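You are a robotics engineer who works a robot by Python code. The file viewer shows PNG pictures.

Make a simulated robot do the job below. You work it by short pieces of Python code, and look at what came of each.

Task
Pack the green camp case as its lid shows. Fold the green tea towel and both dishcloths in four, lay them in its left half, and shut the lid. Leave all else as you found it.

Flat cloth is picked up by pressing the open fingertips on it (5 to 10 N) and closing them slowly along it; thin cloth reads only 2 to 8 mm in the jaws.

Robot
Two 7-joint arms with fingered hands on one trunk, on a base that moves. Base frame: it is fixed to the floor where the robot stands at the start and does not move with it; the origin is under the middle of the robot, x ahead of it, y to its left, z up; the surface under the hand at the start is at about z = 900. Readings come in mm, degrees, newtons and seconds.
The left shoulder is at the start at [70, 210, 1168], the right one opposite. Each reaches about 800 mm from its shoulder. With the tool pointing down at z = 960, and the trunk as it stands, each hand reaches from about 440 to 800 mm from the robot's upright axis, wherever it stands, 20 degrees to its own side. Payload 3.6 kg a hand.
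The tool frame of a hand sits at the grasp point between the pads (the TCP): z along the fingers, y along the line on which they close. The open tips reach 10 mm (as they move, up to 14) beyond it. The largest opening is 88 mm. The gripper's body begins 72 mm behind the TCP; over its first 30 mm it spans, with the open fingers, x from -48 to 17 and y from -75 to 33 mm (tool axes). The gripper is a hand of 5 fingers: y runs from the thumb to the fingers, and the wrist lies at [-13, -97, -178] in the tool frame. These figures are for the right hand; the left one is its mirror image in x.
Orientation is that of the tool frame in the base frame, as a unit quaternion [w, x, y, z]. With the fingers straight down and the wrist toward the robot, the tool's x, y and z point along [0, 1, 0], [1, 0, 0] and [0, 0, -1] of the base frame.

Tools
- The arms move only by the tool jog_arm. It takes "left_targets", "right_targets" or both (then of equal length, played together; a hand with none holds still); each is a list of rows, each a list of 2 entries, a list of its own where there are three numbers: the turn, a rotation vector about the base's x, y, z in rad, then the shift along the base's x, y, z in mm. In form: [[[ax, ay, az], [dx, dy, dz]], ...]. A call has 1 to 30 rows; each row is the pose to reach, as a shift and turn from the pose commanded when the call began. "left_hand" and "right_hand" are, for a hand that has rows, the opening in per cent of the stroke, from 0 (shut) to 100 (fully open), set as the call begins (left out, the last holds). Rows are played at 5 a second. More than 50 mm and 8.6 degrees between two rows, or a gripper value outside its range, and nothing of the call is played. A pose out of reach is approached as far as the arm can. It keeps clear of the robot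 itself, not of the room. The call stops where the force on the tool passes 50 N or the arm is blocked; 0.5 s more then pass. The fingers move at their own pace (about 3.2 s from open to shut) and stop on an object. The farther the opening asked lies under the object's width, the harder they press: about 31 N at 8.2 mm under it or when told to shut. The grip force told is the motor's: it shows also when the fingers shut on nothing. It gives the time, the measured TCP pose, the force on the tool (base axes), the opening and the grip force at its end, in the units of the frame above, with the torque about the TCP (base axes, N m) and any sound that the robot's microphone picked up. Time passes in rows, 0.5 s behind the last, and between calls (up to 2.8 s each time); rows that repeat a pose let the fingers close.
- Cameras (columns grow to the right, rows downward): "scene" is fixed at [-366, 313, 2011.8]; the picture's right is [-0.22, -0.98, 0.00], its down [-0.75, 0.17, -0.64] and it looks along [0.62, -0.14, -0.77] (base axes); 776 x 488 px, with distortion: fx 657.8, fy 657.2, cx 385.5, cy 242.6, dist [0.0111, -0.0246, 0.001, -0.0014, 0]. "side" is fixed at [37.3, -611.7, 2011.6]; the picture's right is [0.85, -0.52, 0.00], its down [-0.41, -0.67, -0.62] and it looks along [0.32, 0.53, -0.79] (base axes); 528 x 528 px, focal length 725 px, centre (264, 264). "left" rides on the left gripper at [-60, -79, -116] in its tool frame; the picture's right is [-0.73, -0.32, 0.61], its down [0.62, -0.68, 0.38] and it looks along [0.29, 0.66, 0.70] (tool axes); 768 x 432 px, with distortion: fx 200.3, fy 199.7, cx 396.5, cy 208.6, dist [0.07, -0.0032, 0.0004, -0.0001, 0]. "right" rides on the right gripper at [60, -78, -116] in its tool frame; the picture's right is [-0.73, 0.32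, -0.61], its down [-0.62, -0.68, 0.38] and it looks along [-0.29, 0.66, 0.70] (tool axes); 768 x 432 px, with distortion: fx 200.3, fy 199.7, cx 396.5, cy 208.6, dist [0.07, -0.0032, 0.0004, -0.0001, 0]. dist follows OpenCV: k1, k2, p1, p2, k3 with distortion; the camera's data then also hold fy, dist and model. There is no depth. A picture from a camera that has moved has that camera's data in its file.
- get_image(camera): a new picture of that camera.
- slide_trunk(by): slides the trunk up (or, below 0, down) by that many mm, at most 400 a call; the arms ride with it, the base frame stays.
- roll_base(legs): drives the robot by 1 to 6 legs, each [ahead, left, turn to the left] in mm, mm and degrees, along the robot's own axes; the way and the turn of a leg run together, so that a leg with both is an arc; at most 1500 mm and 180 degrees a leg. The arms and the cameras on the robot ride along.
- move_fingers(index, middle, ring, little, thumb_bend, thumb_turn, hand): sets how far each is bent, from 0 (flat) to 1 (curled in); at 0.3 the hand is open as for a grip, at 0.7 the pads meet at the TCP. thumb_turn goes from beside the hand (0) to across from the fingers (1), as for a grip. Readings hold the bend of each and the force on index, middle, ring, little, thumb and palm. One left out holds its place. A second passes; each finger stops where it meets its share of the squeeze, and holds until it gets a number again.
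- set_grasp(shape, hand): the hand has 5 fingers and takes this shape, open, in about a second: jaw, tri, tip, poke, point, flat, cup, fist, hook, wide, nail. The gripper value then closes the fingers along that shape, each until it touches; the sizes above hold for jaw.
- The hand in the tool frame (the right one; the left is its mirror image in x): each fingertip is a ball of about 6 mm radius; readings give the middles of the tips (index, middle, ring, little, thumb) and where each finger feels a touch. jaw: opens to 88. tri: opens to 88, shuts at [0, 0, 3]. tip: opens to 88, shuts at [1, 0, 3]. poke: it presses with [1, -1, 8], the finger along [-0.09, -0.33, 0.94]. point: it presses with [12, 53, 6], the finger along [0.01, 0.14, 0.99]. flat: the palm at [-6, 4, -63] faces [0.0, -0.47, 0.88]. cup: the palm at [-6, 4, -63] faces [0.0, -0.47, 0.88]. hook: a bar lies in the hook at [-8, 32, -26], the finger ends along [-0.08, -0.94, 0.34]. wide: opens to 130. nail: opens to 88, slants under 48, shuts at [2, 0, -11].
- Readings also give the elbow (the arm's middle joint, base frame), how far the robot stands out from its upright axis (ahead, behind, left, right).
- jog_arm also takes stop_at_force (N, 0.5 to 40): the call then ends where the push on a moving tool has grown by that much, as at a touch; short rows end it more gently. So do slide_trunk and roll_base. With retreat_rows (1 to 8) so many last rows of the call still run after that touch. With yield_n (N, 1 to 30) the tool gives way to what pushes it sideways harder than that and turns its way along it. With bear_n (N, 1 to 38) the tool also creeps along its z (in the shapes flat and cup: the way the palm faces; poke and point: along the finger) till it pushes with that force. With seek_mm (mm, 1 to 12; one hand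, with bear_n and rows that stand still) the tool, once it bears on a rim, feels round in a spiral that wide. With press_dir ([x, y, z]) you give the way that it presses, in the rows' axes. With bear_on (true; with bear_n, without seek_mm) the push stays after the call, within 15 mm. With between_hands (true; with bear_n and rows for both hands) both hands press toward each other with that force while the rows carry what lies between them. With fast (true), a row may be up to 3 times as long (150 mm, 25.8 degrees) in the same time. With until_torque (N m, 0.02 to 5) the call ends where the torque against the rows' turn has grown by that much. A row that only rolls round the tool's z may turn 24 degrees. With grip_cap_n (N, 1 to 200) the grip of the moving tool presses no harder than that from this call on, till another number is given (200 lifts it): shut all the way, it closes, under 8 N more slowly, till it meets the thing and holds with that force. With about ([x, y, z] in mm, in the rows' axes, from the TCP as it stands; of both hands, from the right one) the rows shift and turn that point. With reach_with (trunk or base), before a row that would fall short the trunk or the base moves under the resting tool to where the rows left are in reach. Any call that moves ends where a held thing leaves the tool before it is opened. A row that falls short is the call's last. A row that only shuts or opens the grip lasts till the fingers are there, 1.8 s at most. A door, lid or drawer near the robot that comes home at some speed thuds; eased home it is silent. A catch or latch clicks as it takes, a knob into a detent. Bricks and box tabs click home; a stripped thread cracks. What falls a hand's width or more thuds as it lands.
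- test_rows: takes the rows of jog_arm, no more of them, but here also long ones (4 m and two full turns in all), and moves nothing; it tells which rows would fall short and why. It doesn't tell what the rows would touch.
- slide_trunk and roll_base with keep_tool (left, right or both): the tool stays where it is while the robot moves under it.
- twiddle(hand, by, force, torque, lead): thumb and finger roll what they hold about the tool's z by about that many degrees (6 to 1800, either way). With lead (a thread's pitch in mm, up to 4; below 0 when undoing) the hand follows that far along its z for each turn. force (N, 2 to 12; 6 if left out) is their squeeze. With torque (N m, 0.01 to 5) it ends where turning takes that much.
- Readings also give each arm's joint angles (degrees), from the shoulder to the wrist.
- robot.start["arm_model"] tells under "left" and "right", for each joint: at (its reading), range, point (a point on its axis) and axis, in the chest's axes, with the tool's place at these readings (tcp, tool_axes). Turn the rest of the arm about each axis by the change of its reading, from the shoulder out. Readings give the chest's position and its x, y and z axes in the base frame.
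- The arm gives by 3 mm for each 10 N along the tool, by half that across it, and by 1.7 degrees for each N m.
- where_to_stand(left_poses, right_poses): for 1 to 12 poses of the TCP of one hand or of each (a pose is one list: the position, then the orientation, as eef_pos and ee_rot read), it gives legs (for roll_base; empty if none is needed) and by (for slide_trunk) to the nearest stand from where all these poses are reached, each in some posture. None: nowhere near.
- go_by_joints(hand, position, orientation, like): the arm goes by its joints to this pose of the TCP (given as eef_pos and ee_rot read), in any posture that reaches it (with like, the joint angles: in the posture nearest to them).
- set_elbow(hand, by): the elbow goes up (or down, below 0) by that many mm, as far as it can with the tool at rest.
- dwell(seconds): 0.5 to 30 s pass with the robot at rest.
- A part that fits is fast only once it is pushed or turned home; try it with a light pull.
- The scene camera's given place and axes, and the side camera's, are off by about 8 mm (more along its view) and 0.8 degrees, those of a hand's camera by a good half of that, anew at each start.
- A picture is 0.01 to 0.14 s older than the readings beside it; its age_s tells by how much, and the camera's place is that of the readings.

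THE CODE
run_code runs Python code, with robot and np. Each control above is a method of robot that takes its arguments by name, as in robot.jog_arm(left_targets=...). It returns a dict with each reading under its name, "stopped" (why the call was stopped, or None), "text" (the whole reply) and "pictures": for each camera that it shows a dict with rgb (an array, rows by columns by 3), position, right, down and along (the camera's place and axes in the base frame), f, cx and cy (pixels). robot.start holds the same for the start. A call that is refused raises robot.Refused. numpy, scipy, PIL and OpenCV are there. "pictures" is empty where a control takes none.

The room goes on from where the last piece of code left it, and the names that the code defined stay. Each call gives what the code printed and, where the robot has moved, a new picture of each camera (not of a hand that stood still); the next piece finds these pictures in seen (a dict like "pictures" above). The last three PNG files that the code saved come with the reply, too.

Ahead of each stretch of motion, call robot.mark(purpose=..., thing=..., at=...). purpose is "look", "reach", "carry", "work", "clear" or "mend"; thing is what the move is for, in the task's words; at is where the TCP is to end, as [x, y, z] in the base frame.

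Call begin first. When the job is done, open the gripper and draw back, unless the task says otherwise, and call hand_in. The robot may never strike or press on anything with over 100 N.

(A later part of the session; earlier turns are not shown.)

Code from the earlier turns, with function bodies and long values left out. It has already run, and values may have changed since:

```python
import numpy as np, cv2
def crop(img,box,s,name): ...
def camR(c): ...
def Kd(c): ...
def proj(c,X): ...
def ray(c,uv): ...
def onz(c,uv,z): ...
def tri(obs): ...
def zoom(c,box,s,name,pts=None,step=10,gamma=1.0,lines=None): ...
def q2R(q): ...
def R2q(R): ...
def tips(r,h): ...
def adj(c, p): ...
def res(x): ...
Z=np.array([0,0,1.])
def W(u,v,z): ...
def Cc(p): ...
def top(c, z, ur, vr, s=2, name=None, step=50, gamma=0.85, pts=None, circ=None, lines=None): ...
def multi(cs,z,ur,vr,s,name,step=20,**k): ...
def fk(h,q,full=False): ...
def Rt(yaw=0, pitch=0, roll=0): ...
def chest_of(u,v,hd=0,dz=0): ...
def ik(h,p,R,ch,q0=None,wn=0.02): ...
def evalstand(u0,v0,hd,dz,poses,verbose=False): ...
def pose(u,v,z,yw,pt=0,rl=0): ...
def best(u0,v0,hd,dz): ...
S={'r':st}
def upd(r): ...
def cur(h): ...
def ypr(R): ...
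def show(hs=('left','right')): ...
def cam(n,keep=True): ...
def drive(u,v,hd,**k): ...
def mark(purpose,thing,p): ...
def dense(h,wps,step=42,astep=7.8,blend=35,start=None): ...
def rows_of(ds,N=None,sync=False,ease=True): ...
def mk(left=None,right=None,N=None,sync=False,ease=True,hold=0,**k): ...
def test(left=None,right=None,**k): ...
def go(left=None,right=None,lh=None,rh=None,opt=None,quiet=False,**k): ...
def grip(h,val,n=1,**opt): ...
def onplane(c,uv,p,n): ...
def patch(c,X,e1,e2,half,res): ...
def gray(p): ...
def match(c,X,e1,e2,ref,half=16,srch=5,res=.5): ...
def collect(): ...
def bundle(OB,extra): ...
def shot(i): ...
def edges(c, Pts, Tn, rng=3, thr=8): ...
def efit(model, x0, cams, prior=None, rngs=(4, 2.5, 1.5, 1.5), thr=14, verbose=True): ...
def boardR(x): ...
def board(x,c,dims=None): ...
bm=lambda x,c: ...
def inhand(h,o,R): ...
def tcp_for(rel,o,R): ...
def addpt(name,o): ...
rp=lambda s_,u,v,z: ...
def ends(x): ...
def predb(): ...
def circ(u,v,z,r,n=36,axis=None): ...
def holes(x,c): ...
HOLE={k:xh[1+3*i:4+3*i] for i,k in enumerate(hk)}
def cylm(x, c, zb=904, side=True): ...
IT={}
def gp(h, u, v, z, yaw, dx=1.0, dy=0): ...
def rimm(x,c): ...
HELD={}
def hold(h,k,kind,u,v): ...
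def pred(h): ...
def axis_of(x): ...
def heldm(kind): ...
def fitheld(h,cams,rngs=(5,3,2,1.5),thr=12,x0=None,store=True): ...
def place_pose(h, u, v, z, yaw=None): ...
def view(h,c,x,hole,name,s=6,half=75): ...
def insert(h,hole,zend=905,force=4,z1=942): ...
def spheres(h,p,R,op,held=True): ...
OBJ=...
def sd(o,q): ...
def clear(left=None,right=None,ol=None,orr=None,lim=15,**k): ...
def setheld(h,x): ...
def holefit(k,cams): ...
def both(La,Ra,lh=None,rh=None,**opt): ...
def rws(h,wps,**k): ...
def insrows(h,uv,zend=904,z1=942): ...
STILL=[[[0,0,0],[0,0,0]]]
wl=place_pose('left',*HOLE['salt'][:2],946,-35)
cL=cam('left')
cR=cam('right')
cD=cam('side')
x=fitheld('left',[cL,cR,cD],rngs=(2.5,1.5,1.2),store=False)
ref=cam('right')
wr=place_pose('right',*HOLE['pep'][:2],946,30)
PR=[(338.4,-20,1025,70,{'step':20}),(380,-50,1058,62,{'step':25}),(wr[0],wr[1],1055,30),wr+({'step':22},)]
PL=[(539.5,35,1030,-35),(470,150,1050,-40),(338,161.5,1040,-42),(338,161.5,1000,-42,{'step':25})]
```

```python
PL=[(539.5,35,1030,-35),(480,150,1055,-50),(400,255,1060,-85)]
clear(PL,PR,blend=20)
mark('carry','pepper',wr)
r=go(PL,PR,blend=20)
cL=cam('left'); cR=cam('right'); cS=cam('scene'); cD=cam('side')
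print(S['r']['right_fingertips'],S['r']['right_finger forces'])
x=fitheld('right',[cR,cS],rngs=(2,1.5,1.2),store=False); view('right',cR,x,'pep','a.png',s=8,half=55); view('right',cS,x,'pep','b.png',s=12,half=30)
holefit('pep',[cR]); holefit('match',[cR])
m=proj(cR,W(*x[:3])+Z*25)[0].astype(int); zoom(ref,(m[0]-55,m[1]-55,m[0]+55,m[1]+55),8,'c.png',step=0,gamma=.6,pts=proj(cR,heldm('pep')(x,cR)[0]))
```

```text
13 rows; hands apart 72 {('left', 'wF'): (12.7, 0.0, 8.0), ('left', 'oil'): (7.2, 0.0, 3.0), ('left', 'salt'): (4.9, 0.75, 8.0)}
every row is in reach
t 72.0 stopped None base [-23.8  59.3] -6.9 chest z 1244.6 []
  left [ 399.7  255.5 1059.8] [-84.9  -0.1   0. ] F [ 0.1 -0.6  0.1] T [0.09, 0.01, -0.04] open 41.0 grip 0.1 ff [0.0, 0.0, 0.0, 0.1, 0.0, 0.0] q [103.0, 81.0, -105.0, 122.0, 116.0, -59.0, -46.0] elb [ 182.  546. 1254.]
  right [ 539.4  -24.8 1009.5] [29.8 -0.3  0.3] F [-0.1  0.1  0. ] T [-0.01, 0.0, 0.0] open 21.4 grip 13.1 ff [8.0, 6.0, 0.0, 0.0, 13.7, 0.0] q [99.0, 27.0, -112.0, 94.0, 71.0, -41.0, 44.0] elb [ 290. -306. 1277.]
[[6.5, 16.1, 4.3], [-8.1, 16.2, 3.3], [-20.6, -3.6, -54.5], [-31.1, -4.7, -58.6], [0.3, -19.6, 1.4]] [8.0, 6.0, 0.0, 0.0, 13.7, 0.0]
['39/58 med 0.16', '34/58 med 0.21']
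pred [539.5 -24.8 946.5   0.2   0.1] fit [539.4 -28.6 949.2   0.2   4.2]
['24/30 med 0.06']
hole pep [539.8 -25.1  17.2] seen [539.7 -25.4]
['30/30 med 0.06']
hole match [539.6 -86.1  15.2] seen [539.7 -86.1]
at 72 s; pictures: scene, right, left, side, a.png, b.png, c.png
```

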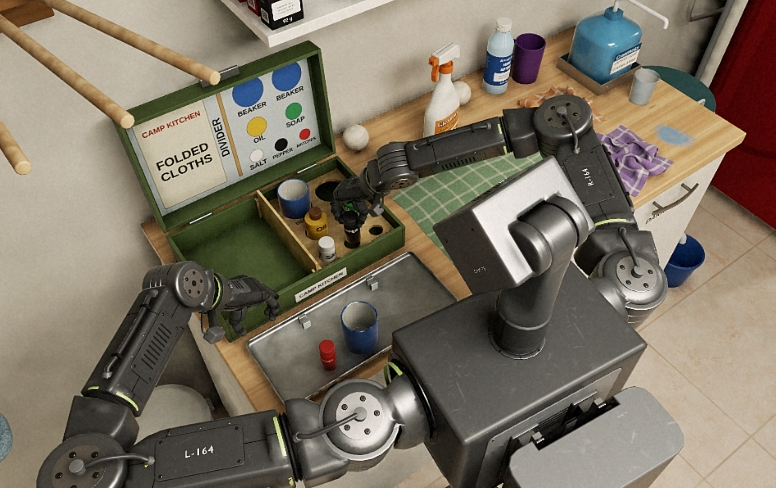

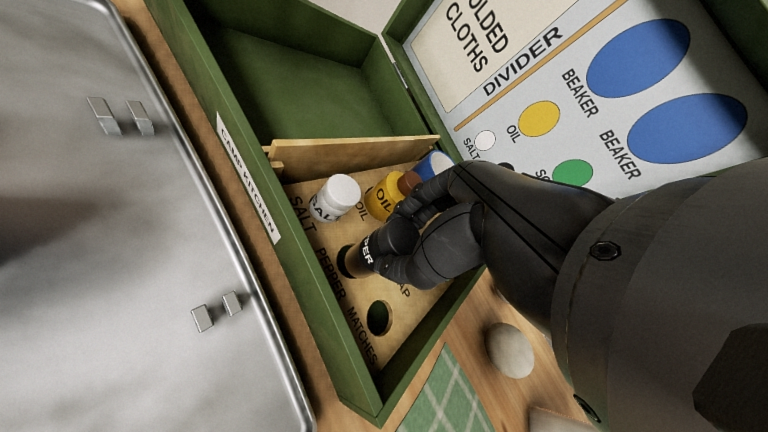

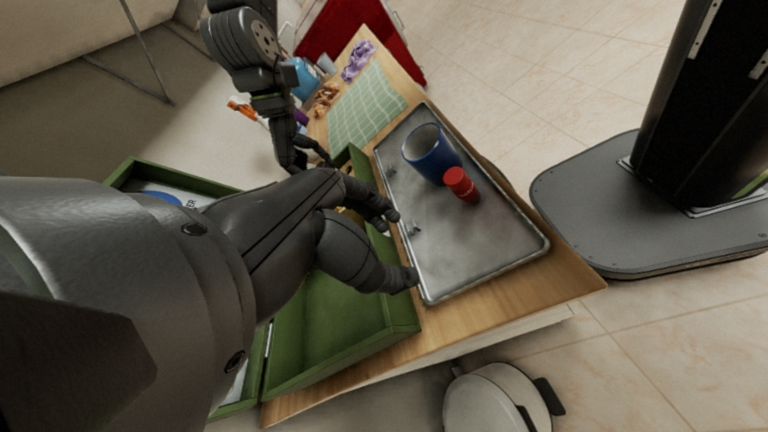

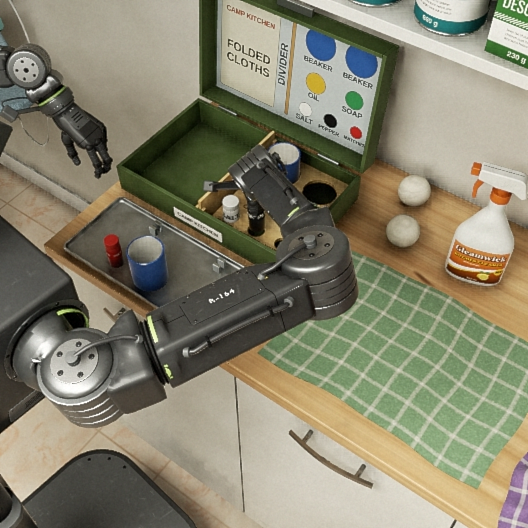

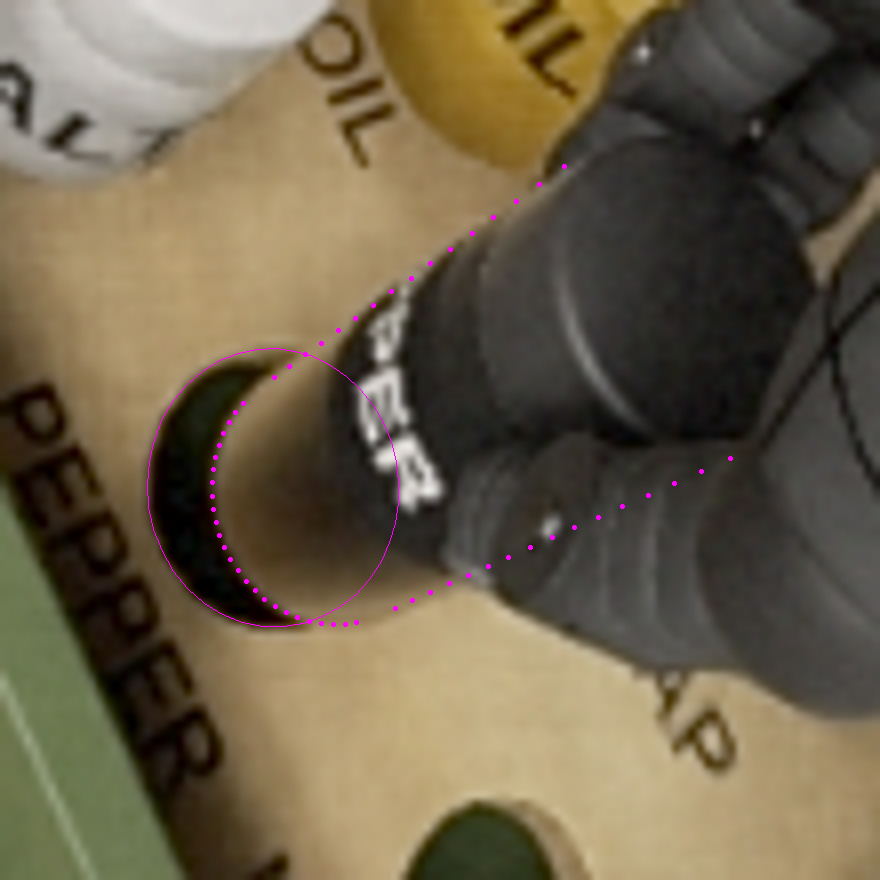

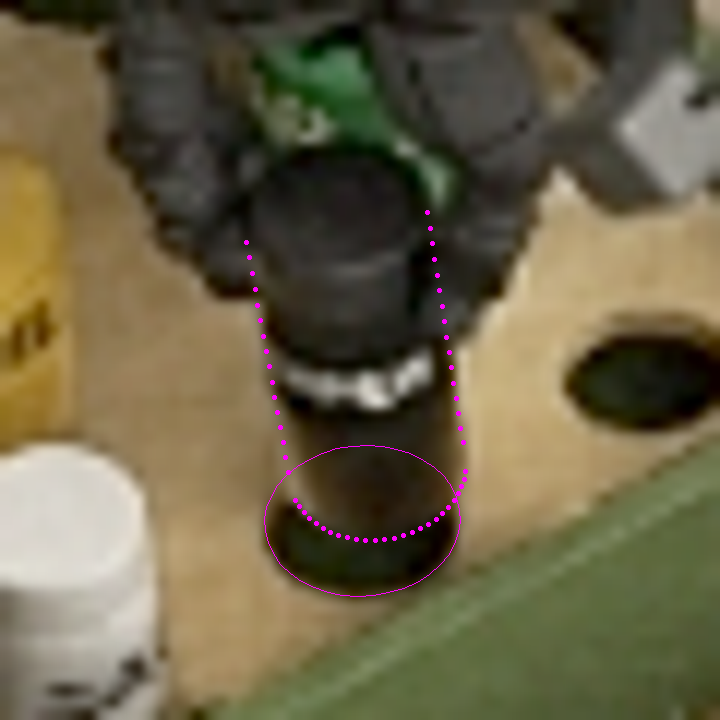

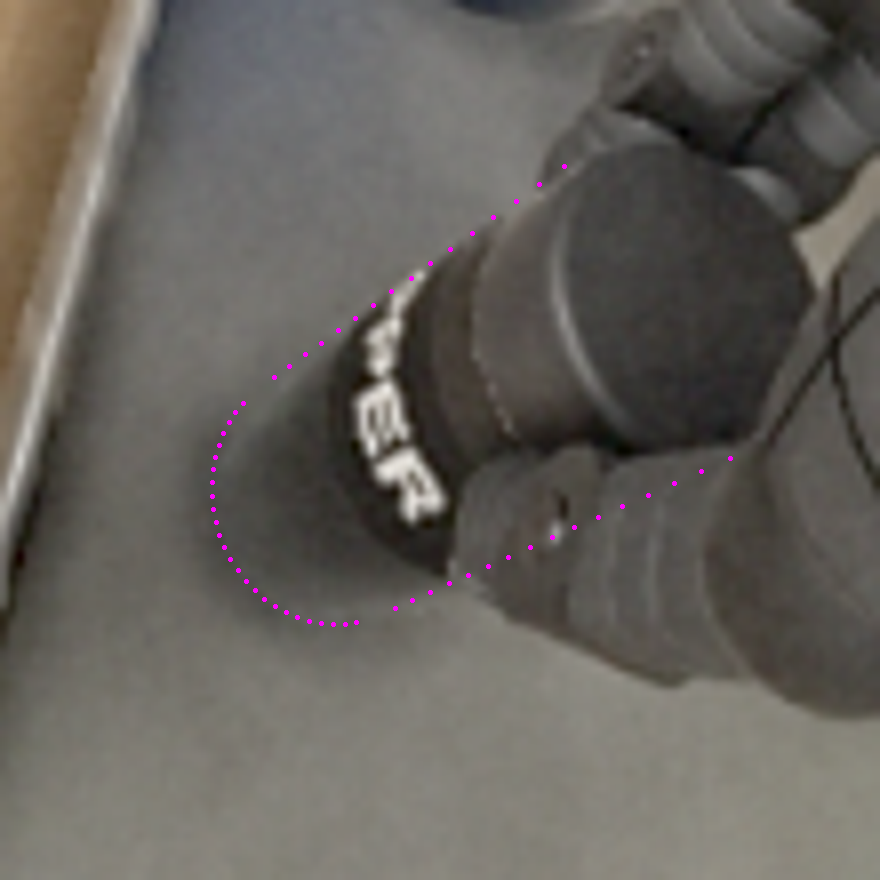

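```python
setheld('right',np.array([539.6,-28.7,947.5,.2,4.1]))
r=go(right=[place_pose('right',539.8,-25.3,943)+({'step':2.5},),place_pose('right',539.8,-25.3,904)+({'step':5},)],blend=.5,astep=2,opt=dict(stop_at_force=4))
print(pred('right'))
```

```text
t 75.3 stopped stopped in row 12 (right hand): the force on the tool changed by as much as was asked; the commanded pose now lies on the row's line, as far along as the tool got base [-23.8  59.3] -6.9 chest z 1244.5 []
  right [539.4 -26.4 968.5] [29.7  2.1  3.4] F [0.1 0.1 0.3] T [0.01, 0.01, 0.01] open 22.2 grip 14.1 ff [8.8, 6.0, 0.0, 0.0, 13.4, 0.0] q [92.0, 28.0, -111.0, 93.0, 65.0, -35.0, 46.0] elb [ 287. -313. 1244.]
[540.2 -26.1 906.4  -0.4   0.2]
at 75 s; pictures: scene, right, side
```

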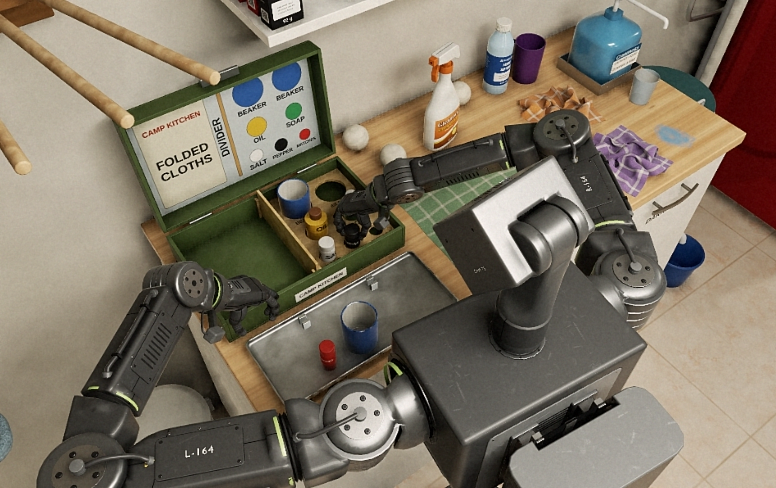

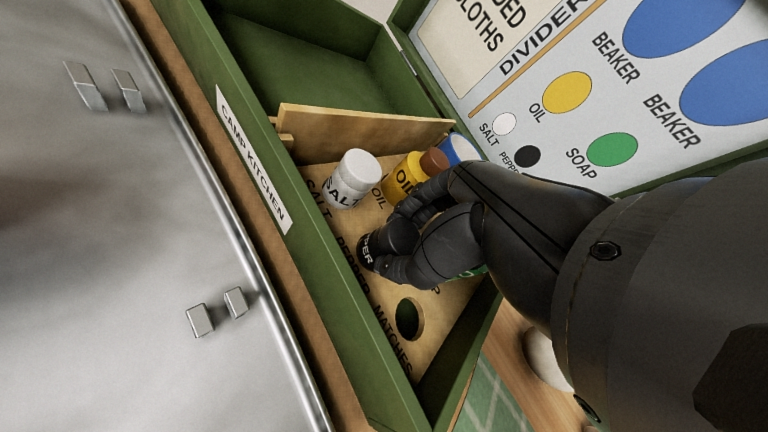

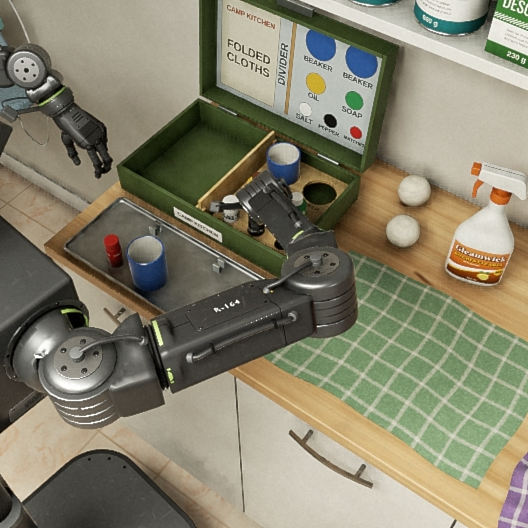

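```python
mark('clear','pepper',(535,-25,1025))
del HELD['right']; OBJ['pep']=('cyl',(539.8,-25.3),15.5,981)
r=upd(robot.jog_arm(right_targets=STILL*5+rws('right',[(539,-26,1022,30)],step=25),right_hand=47)); show(['right'])
PR=[(450,20,1040,42),(349,83.3,1030,50),(349,83.3,1008,50,{'step':20})]
clear(None,PR,orr=88,blend=20)
mark('reach','beaker',(349,83.3,976))
r=go(right=PR,rh=100,blend=20,step=34)
cR=cam('right'); cL=cam('left')
x=efit(rimm,(349.1,83.3,988.1,30.9),[cR,cL,cam('scene')],rngs=(2,1.5,1.5),thr=40,prior=lambda y:np.array([y[2]-988.1,y[3]-30.9])/.2); print(x)
zoom(cR,(260,160,460,360),5,'a.png',step=0,pts=proj(cR,circ(x[0],x[1],988,33)[0]))
```

```text
t 78.5 stopped None base [-23.8  59.3] -6.9 chest z 1244.6 []
  right [ 538.6  -25.9 1020.8] [30.  -0.1  0.4] F [0.2 0.  0. ] T [-0.02, 0.04, 0.0] open 41.0 grip 0.2 ff [0.0, 0.0, 0.0, 0.0, 0.0, 0.0] q [98.0, 28.0, -109.0, 95.0, 72.0, -43.0, 42.0] elb [ 286. -311. 1277.]
8 rows; hands apart 81 {}
every row is in reach
t 80.9 stopped None base [-23.8  59.3] -6.9 chest z 1244.7 []
  right [ 348.4   83.4 1009. ] [50.   0.2 -0.4] F [ 0.5 -0.1 -0.1] T [0.02, 0.07, 0.04] open 81.1 grip 0.0 ff [0.0, 0.0, 0.0, 0.1, 0.0, 0.1] q [97.0, 21.0, -108.0, 127.0, 51.0, -53.0, 64.0] elb [ 303. -280. 1270.]
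['13/40 med 0.14', '9/40 med 0.40', '15/40 med 0.30']
[349.2  81.5 988.3  32.4]
at 81 s; pictures: scene, right, side, a.png
```

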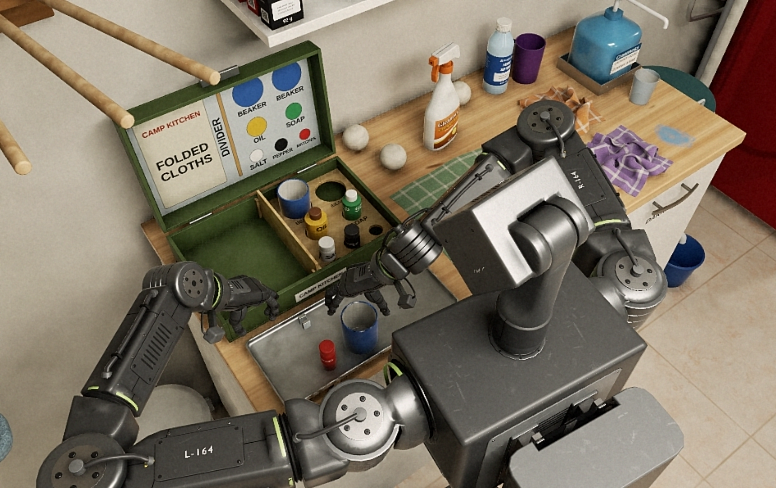

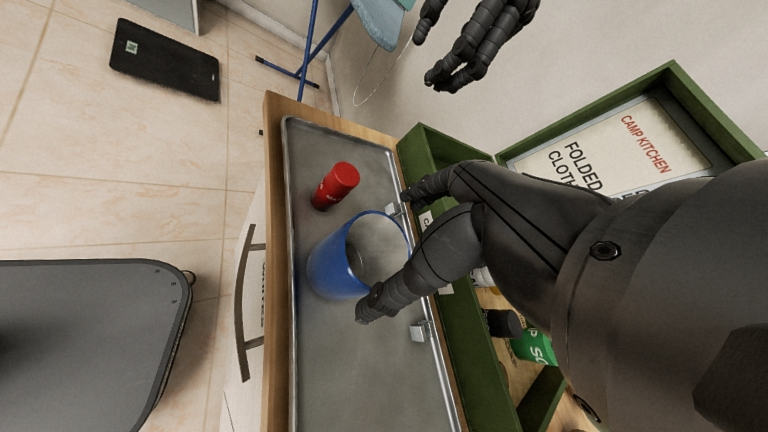

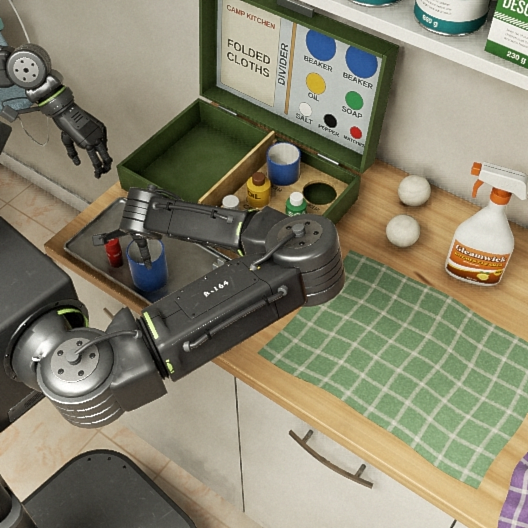

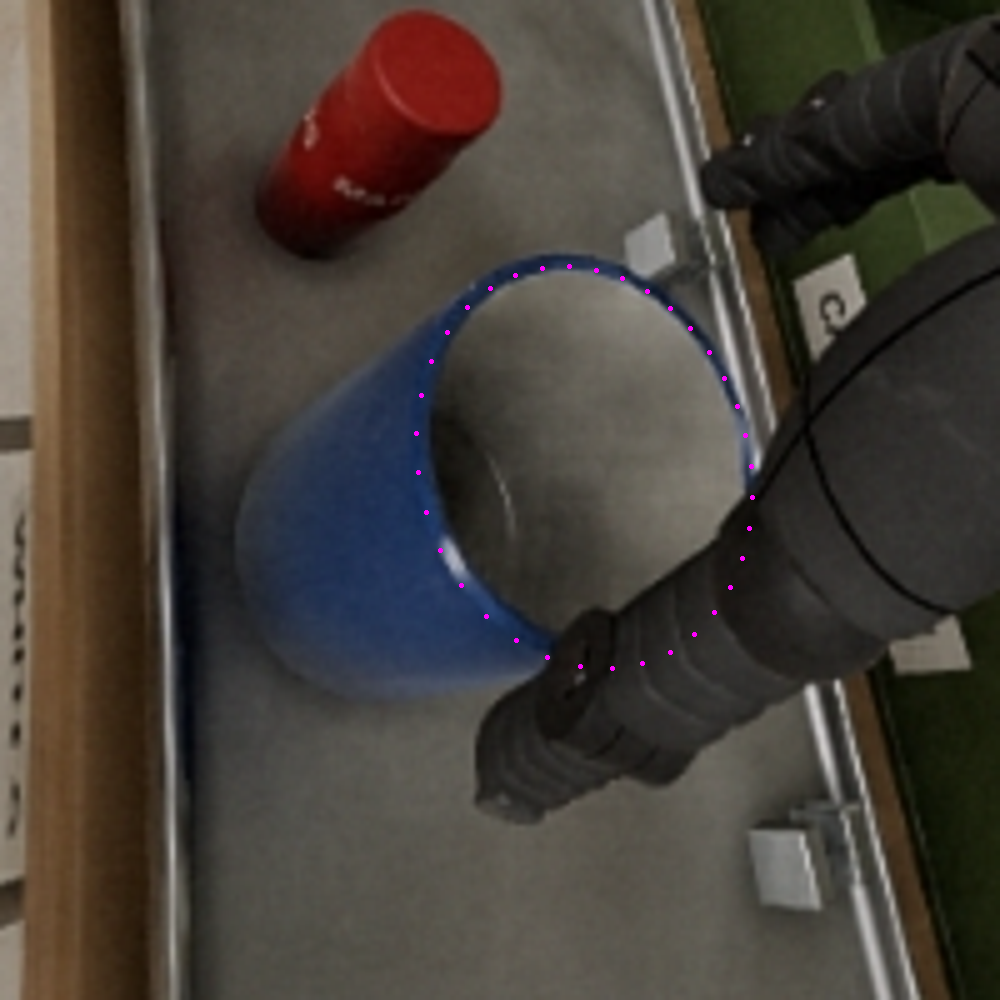

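```python
r=go(right=[gp('right',349.2,83.4,976,50,0)],step=16)
r=grip('right',0,n=2,grip_cap_n=16); print(S['r']['right_fingertips']); ref=cam('right')
hold('right','bkB','bk',349.2,83.4); del OBJ['bkB']
wr=place_pose('right',*HOLE['bkR'][:2],946,12)
PR=[(349,83,1040,50),(400,40,1092,45),(600,-60,1098,22),(wr[0],wr[1],1090,12),wr+({'step':24},)]
PL=[(385,235,1050,-88,{'step':5}),(338,161.5,1025,-90,{'step':20}),(338,161.5,998,-90,{'step':18})]
clear(PL,PR,blend=22); test(left=PL+[(338,161.5,963,-90),(338,161.5,1030,-90)])
```

```text
t 84.4 stopped None base [-23.8  59.3] -6.9 chest z 1243.7 []
  right [349.7  83.6 975.3] [50.  -0.   0.1] F [ 0.3 -0.6  0.3] T [0.05, 0.04, 0.06] open 81.1 grip 0.0 ff [0.0, 0.0, 0.0, 0.0, 0.0, 0.0] q [93.0, 20.0, -111.0, 125.0, 45.0, -51.0, 66.0] elb [ 305. -277. 1248.]
t 86.7 stopped None base [-23.8  59.3] -6.9 chest z 1243.7 []
  right [349.6  83.7 975.4] [50.  -0.   0.1] F [ 0.4 -0.4  0.2] T [0.04, 0.06, 0.06] open 62.0 grip 16.3 ff [7.0, 7.6, 0.0, 0.0, 14.8, 0.0] q [93.0, 20.0, -111.0, 125.0, 45.0, -51.0, 66.0] elb [ 305. -277. 1248.]
[[6.8, 35.3, 3.6], [-6.6, 35.8, 2.3], [-20.3, -5.9, -52.5], [-29.5, -5.9, -56.9], [0.6, -36.6, 2.7]]
16 rows; hands apart 84 {}
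every row is in reach
16 rows: every row is in reach
left fingertips at the last pose, as now bent (base frame): [[252.0, 252.0, 1027.0], [268.0, 257.0, 1026.0], [267.0, 291.0, 1077.0], [276.0, 297.0, 1082.0], [239.0, 305.0, 1027.0]]
at 87 s; pictures: scene, right, side
```

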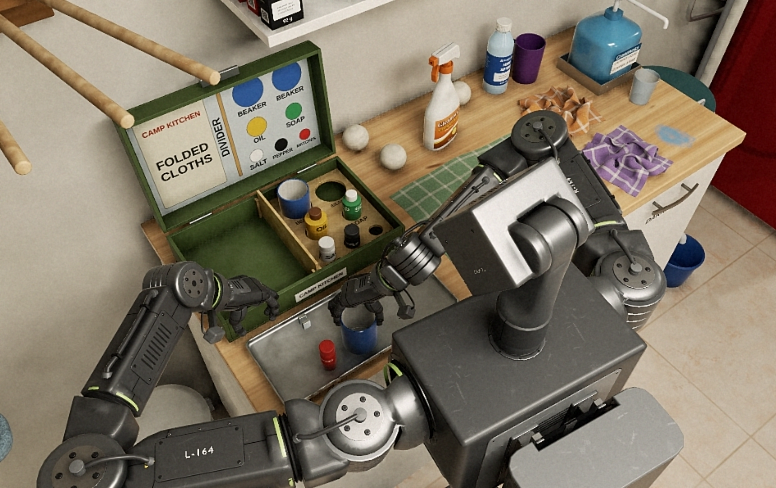

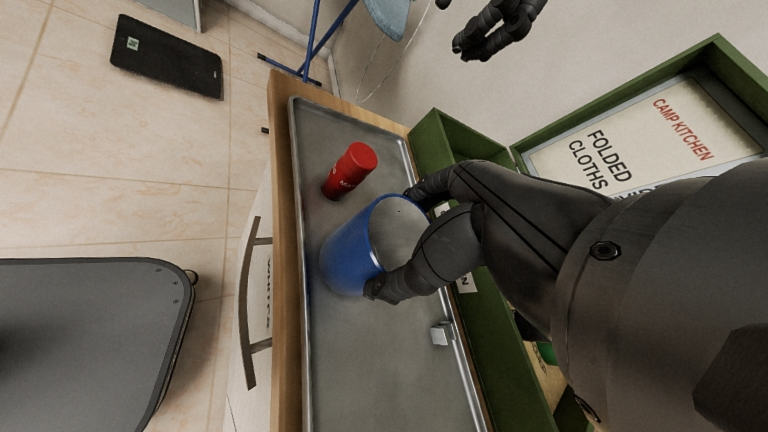

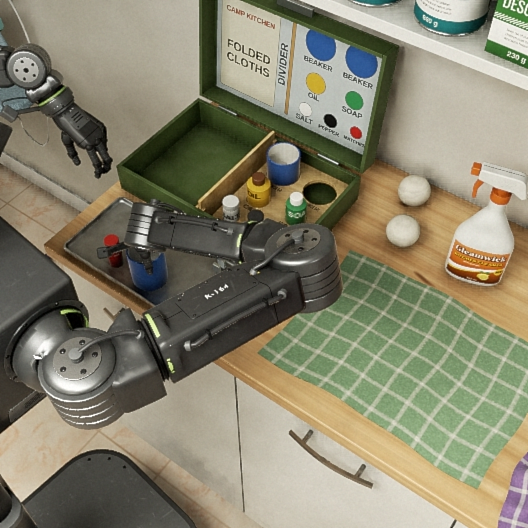

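```python
mark('carry','beaker',wr)
r=go(PL,PR,blend=22)
cL=cam('left'); cR=cam('right'); cS=cam('scene'); cD=cam('side')
print(S['r']['right_fingertips'],S['r']['right_finger forces'])
x=fitheld('right',[cR,cS],rngs=(2,1.5,1.2),store=False); view('right',cR,x,'bkR','a.png',s=7,half=65); view('right',cS,x,'bkR','b.png',s=12,half=35)
holefit('bkR',[cR])
m=proj(cR,W(*x[:3])+Z*25)[0].astype(int); zoom(ref,(m[0]-65,m[1]-65,m[0]+65,m[1]+65),7,'c.png',step=0,gamma=.6,pts=proj(cR,heldm('bk')(x,cR)[0]))
print(efit(cylm,IT['match'],[cL,ref],prior=lambda y:np.array([y[2]-972.8,y[3]-13.7])/.1))
```

```text
t 91.0 stopped None base [-23.8  59.3] -6.9 chest z 1248.2 []
  left [338.  161.6 998.4] [-90.    0.    0.1] F [ 0.1 -0.1  0.4] T [0.04, -0.02, -0.01] open 41.0 grip 0.0 ff [0.1, 0.0, 0.1, 0.0, 0.1, 0.1] q [94.0, 70.0, -111.0, 135.0, 94.0, -42.0, -25.0] elb [ 235.  520. 1248.]
  right [ 696.3  -70.6 1018.1] [12.1 -0.1  0.2] F [-0.3 -0.4 -0.9] T [0.04, -0.03, 0.04] open 61.6 grip 15.5 ff [7.2, 7.6, 0.1, 0.0, 14.8, 0.0] q [89.0, 6.0, -102.0, 38.0, 88.0, -46.0, 17.0] elb [ 326. -198. 1235.]
[[6.8, 35.3, 3.6], [-6.6, 35.8, 2.3], [-21.1, -4.0, -54.9], [-29.6, -4.2, -58.9], [0.6, -36.6, 2.7]] [7.2, 7.6, 0.1, 0.0, 14.8, 0.0]
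['37/58 med 0.25', '43/58 med 0.23']
pred [695.7 -70.5 945.7   0.1  -0.1] fit [696.5 -68.9 948.7  -0.8   0.4]
['18/30 med 0.16']
hole bkR [695.5 -70.1  34.8] seen [695.2 -70.4]
['39/47 med 0.41', '38/46 med 0.17']
[338.6 160.4 972.7  13.6]
at 91 s; pictures: scene, right, left, side, a.png, b.png, c.png
```

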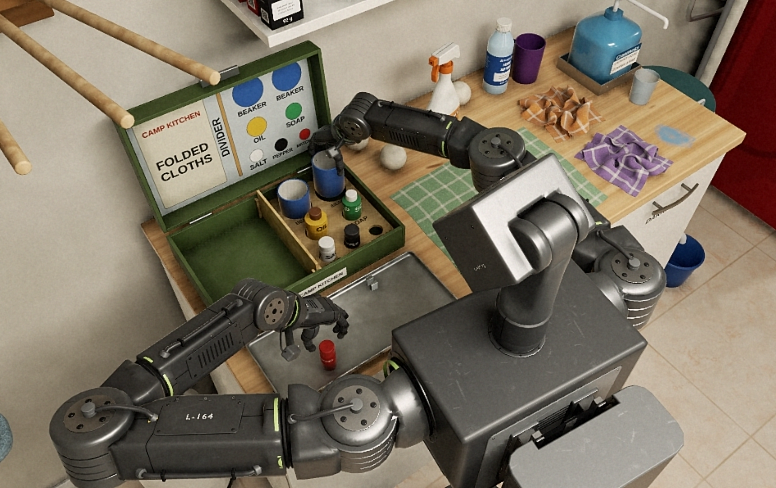

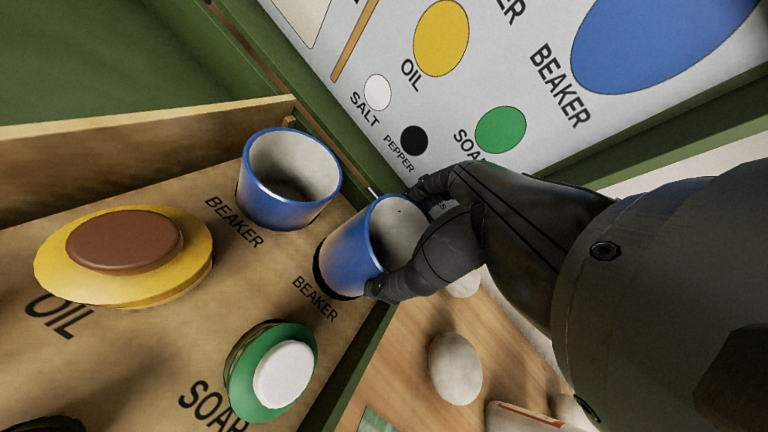

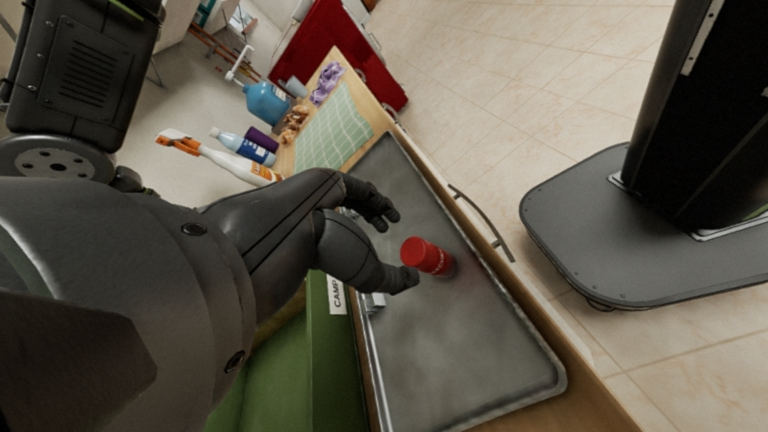

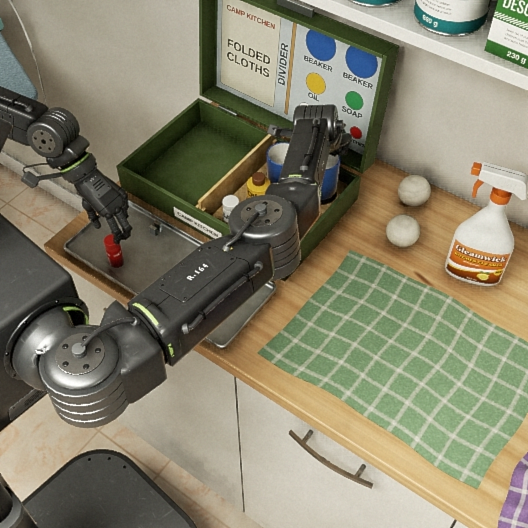

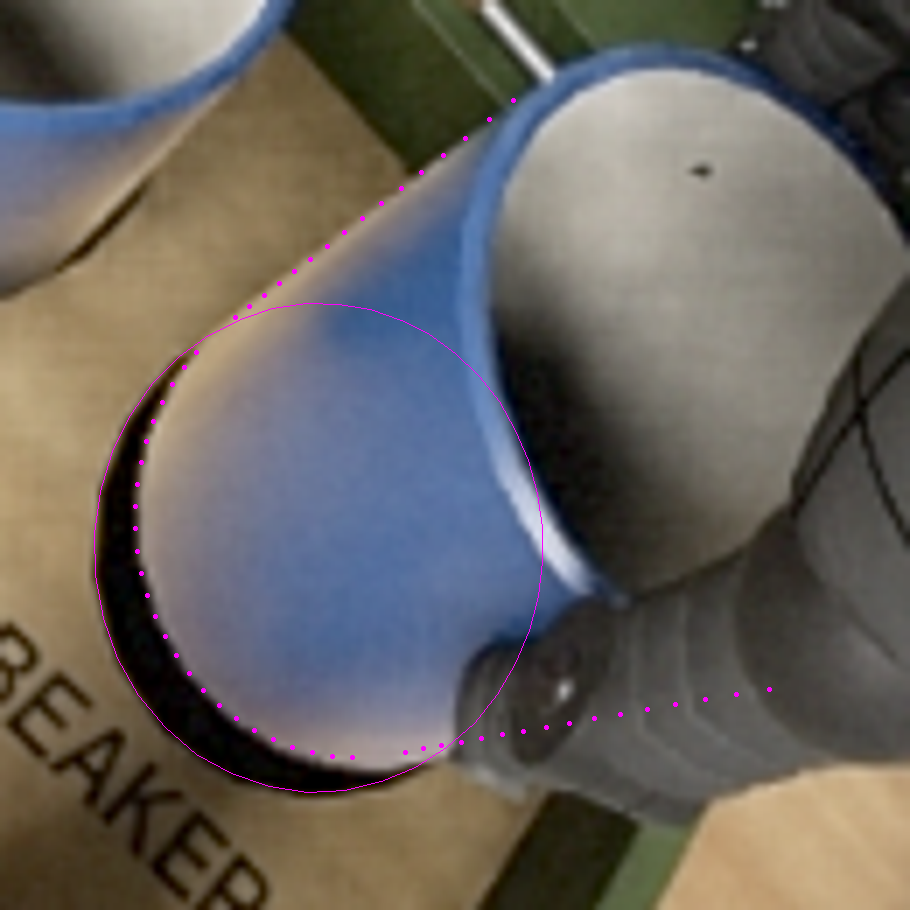

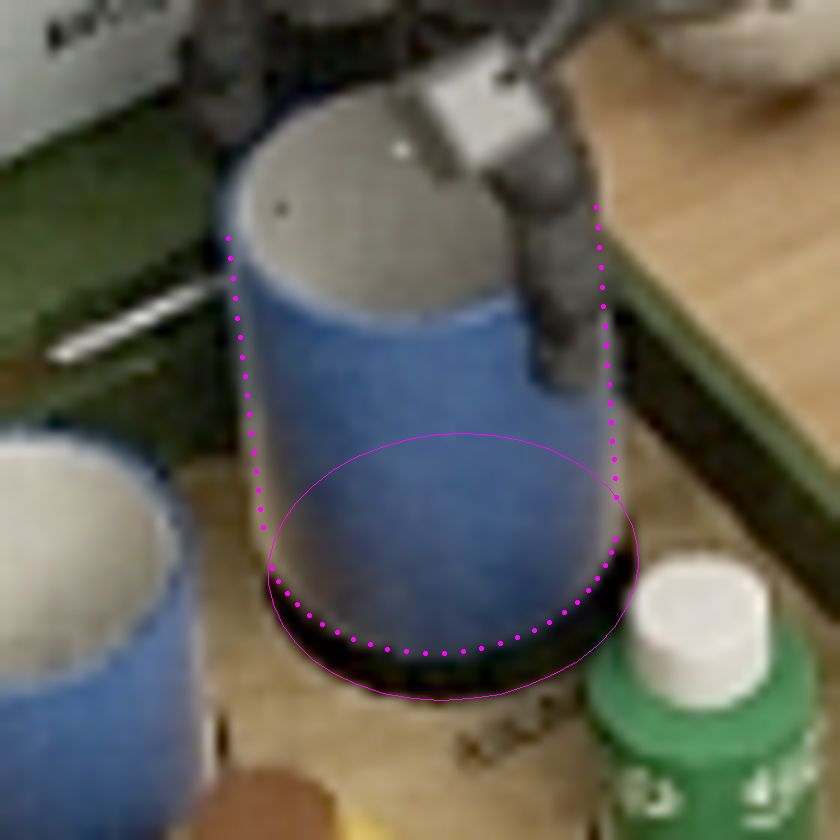

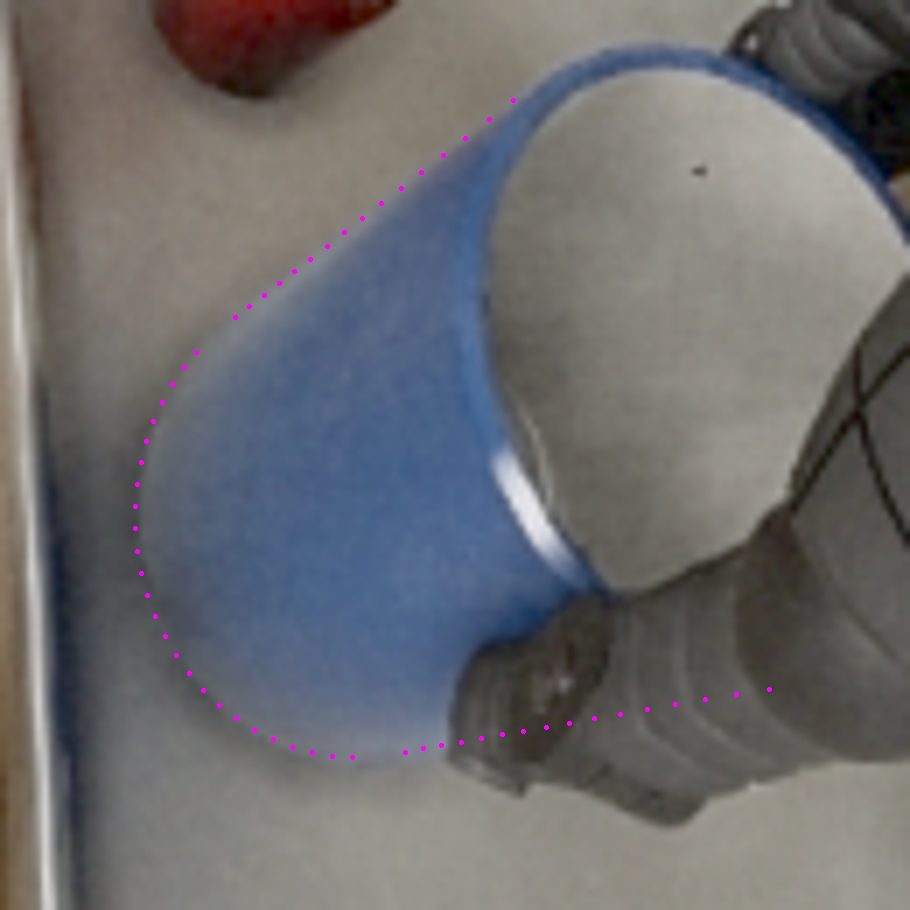

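```python
setheld('right',np.array([695.9,-70.0,946,0,0]))
r=both(rws('left',[gp('left',338.3,161,963,-90,0)],step=5),insrows('right',(695.4,-70.3),zend=903,z1=942),stop_at_force=4)
b=pred('right'); print(b)
if b[2]<911:
    r=both(STILL*2,STILL*2,lh=0,rh=100,grip_cap_n=14); del HELD['right']
    print(S['r']['left_fingertips']); ref=cam('left')
    hold('left','match','match',338.3,161); del OBJ['match']; OBJ['bkR']=('cyl',(695.5,-70.2),33,993)
    wl=place_pose('left',*HOLE['match'][:2],946,-35)
    PL=[(338.3,161,1025,-90,{'step':20}),(400,110,1062,-72),(wl[0]-20,wl[1],1060,-38),wl+({'step':22},)]
    PR=[(696,-70,1040,12),(620,-170,1075,15),(520,-330,1090,10)]
    clear(PL,PR,blend=22)
```

```text
t 93.8 stopped stopped in row 11 (right hand): the force on the tool changed by as much as was asked; the commanded pose now lies on the row's line, as far along as the tool got base [-23.8  59.3] -6.9 chest z 1248.2 []
  left [338.4 160.7 962.9] [-90.    0.    0.1] F [ 0.1 -0.5  0.5] T [0.09, -0.02, -0.03] open 41.0 grip 0.0 ff [0.1, 0.0, 0.0, 0.0, 0.1, 0.1] q [89.0, 68.0, -113.0, 132.0, 89.0, -38.0, -26.0] elb [ 242.  514. 1235.]
  right [696.1 -70.5 979.2] [12.1 -0.   0.3] F [ 0.1 -0.2  1.1] T [0.03, -0.0, 0.04] open 61.6 grip 15.9 ff [7.0, 7.7, 0.0, 0.0, 14.7, 0.1] q [84.0, 4.0, -101.0, 33.0, 87.0, -43.0, 15.0] elb [ 325. -187. 1211.]
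[695.8 -69.8 907.1  -0.1  -0.1]
t 95.8 stopped None base [-23.8  59.3] -6.9 chest z 1248.2 []
  left [338.4 160.8 963. ] [-90.    0.    0.1] F [-0.1 -0.1  0.7] T [0.05, -0.03, -0.01] open 19.9 grip 14.0 ff [6.6, 7.0, 0.0, 0.0, 12.2, 0.0] q [89.0, 68.0, -113.0, 132.0, 89.0, -38.0, -26.0] elb [ 242.  514. 1235.]
  right [696.2 -70.6 978.9] [12.1 -0.2  0.3] F [ 0.1 -0.6  0.2] T [0.04, 0.03, 0.04] open 87.4 grip 0.1 ff [0.1, 0.0, 0.0, 0.0, 0.0, 0.0] q [84.0, 4.0, -101.0, 33.0, 87.0, -43.0, 15.0] elb [ 325. -187. 1211.]
[[-7.3, 15.9, 2.5], [7.1, 14.2, 3.4], [20.6, -5.9, -52.4], [30.3, -6.8, -57.6], [-0.3, -16.7, 1.6]]
15 rows; hands apart 117 {('right', 'wB'): (2.8, 0.0, 1.0), ('right', 'soap'): (13.3, 0.0, 9.0), ('right', 'bkR'): (8.7, 0.0, 6.0)}
every row is in reach
at 96 s; pictures: scene, right, left, side
```

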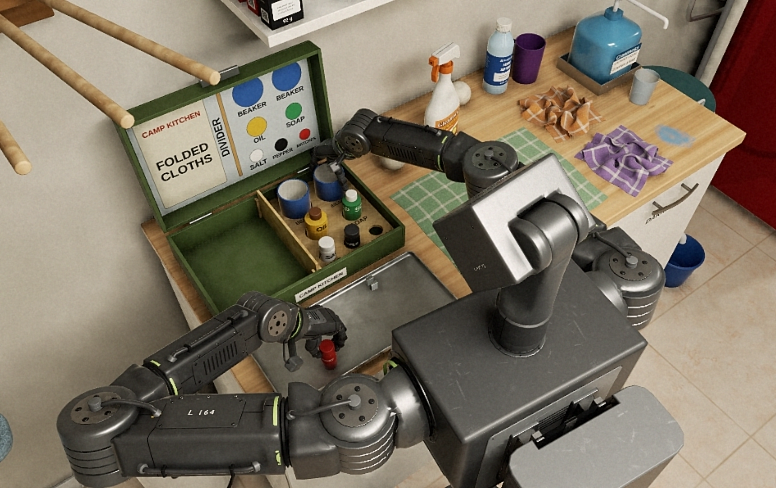

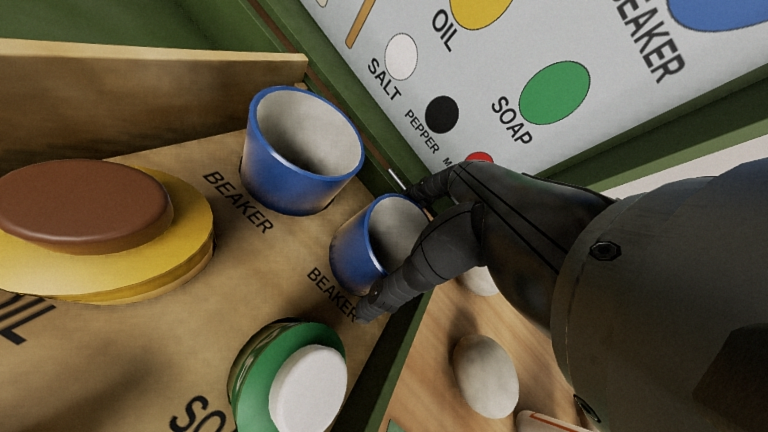

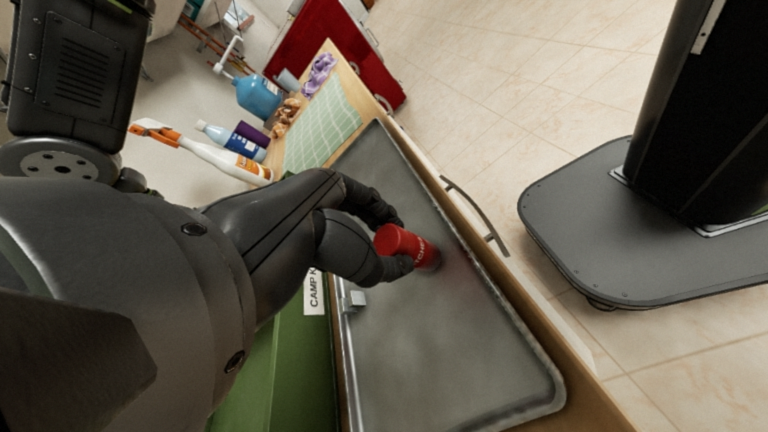

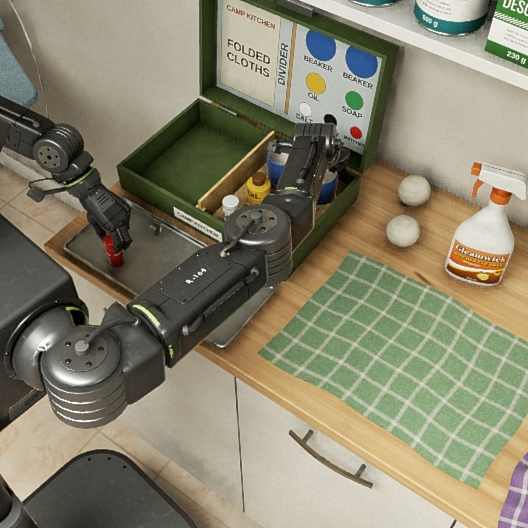

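```python
PR=[(696,-70,1040,12),(620,-170,1075,15),(490,-290,1085,15)]
clear(PL,PR,blend=22)
mark('carry','matches',wl)
r=go(PL,PR,blend=22)
cL=cam('left'); cR=cam('right'); cS=cam('scene'); cD=cam('side')
print(S['r']['left_fingertips'],S['r']['left_finger forces'])
x=fitheld('left',[cL,cR],rngs=(2.5,1.5,1.2),store=False); view('left',cL,x,'match','a.png',s=8,half=55); view('left',cR,x,'match','b.png',s=10,half=45)
holefit('match',[cL]); holefit('match',[cR])
m=proj(cL,W(*x[:3])+Z*25)[0].astype(int); zoom(ref,(m[0]-55,m[1]-55,m[0]+55,m[1]+55),8,'c.png',step=0,gamma=.6,pts=proj(cL,heldm('match')(x,cL)[0]))
```

```text
15 rows; hands apart 90 {('right', 'wB'): (2.8, 0.0, 1.0), ('right', 'soap'): (13.3, 0.0, 9.0), ('right', 'bkR'): (8.7, 0.0, 6.0)}
every row is in reach
t 100.0 stopped None base [-23.8  59.3] -6.9 chest z 1248.2 []
  left [ 539.5  -86.2 1005.6] [-35.2  -0.1   0.4] F [ 0.2 -0.2  0. ] T [0.04, 0.04, -0.01] open 19.1 grip 14.2 ff [5.8, 7.7, 0.0, 0.0, 12.2, 0.0] q [92.0, 11.0, -105.0, 84.0, 62.0, -52.0, 58.0] elb [ 379.  253. 1253.]
  right [ 489.1 -290.5 1085.2] [14.9  0.2  0.1] F [0.6 0.2 0.4] T [-0.02, 0.11, 0.01] open 87.4 grip 0.0 ff [0.1, 0.1, 0.1, 0.0, 0.0, 0.0] q [102.0, 68.0, -102.0, 105.0, 83.0, -52.0, 19.0] elb [ 128. -447. 1273.]
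[[-7.5, 15.5, 2.9], [7.1, 14.2, 3.4], [21.0, -3.7, -54.6], [31.3, -5.0, -59.7], [-0.3, -16.7, 1.6]] [5.8, 7.7, 0.0, 0.0, 12.2, 0.0]
['41/58 med 0.15', '48/58 med 0.19']
pred [539.4 -85.8 945.6  -0.   -0.3] fit [542.4 -85.7 948.9  -2.6  -1.2]
['29/30 med 0.03']
hole match [539.6 -86.1  15.2] seen [539.7 -85.7]
['29/30 med 0.05']
hole match [539.6 -86.1  15.2] seen [539.5 -86.3]
at 100 s; pictures: scene, right, left, side, a.png, b.png, c.png
```

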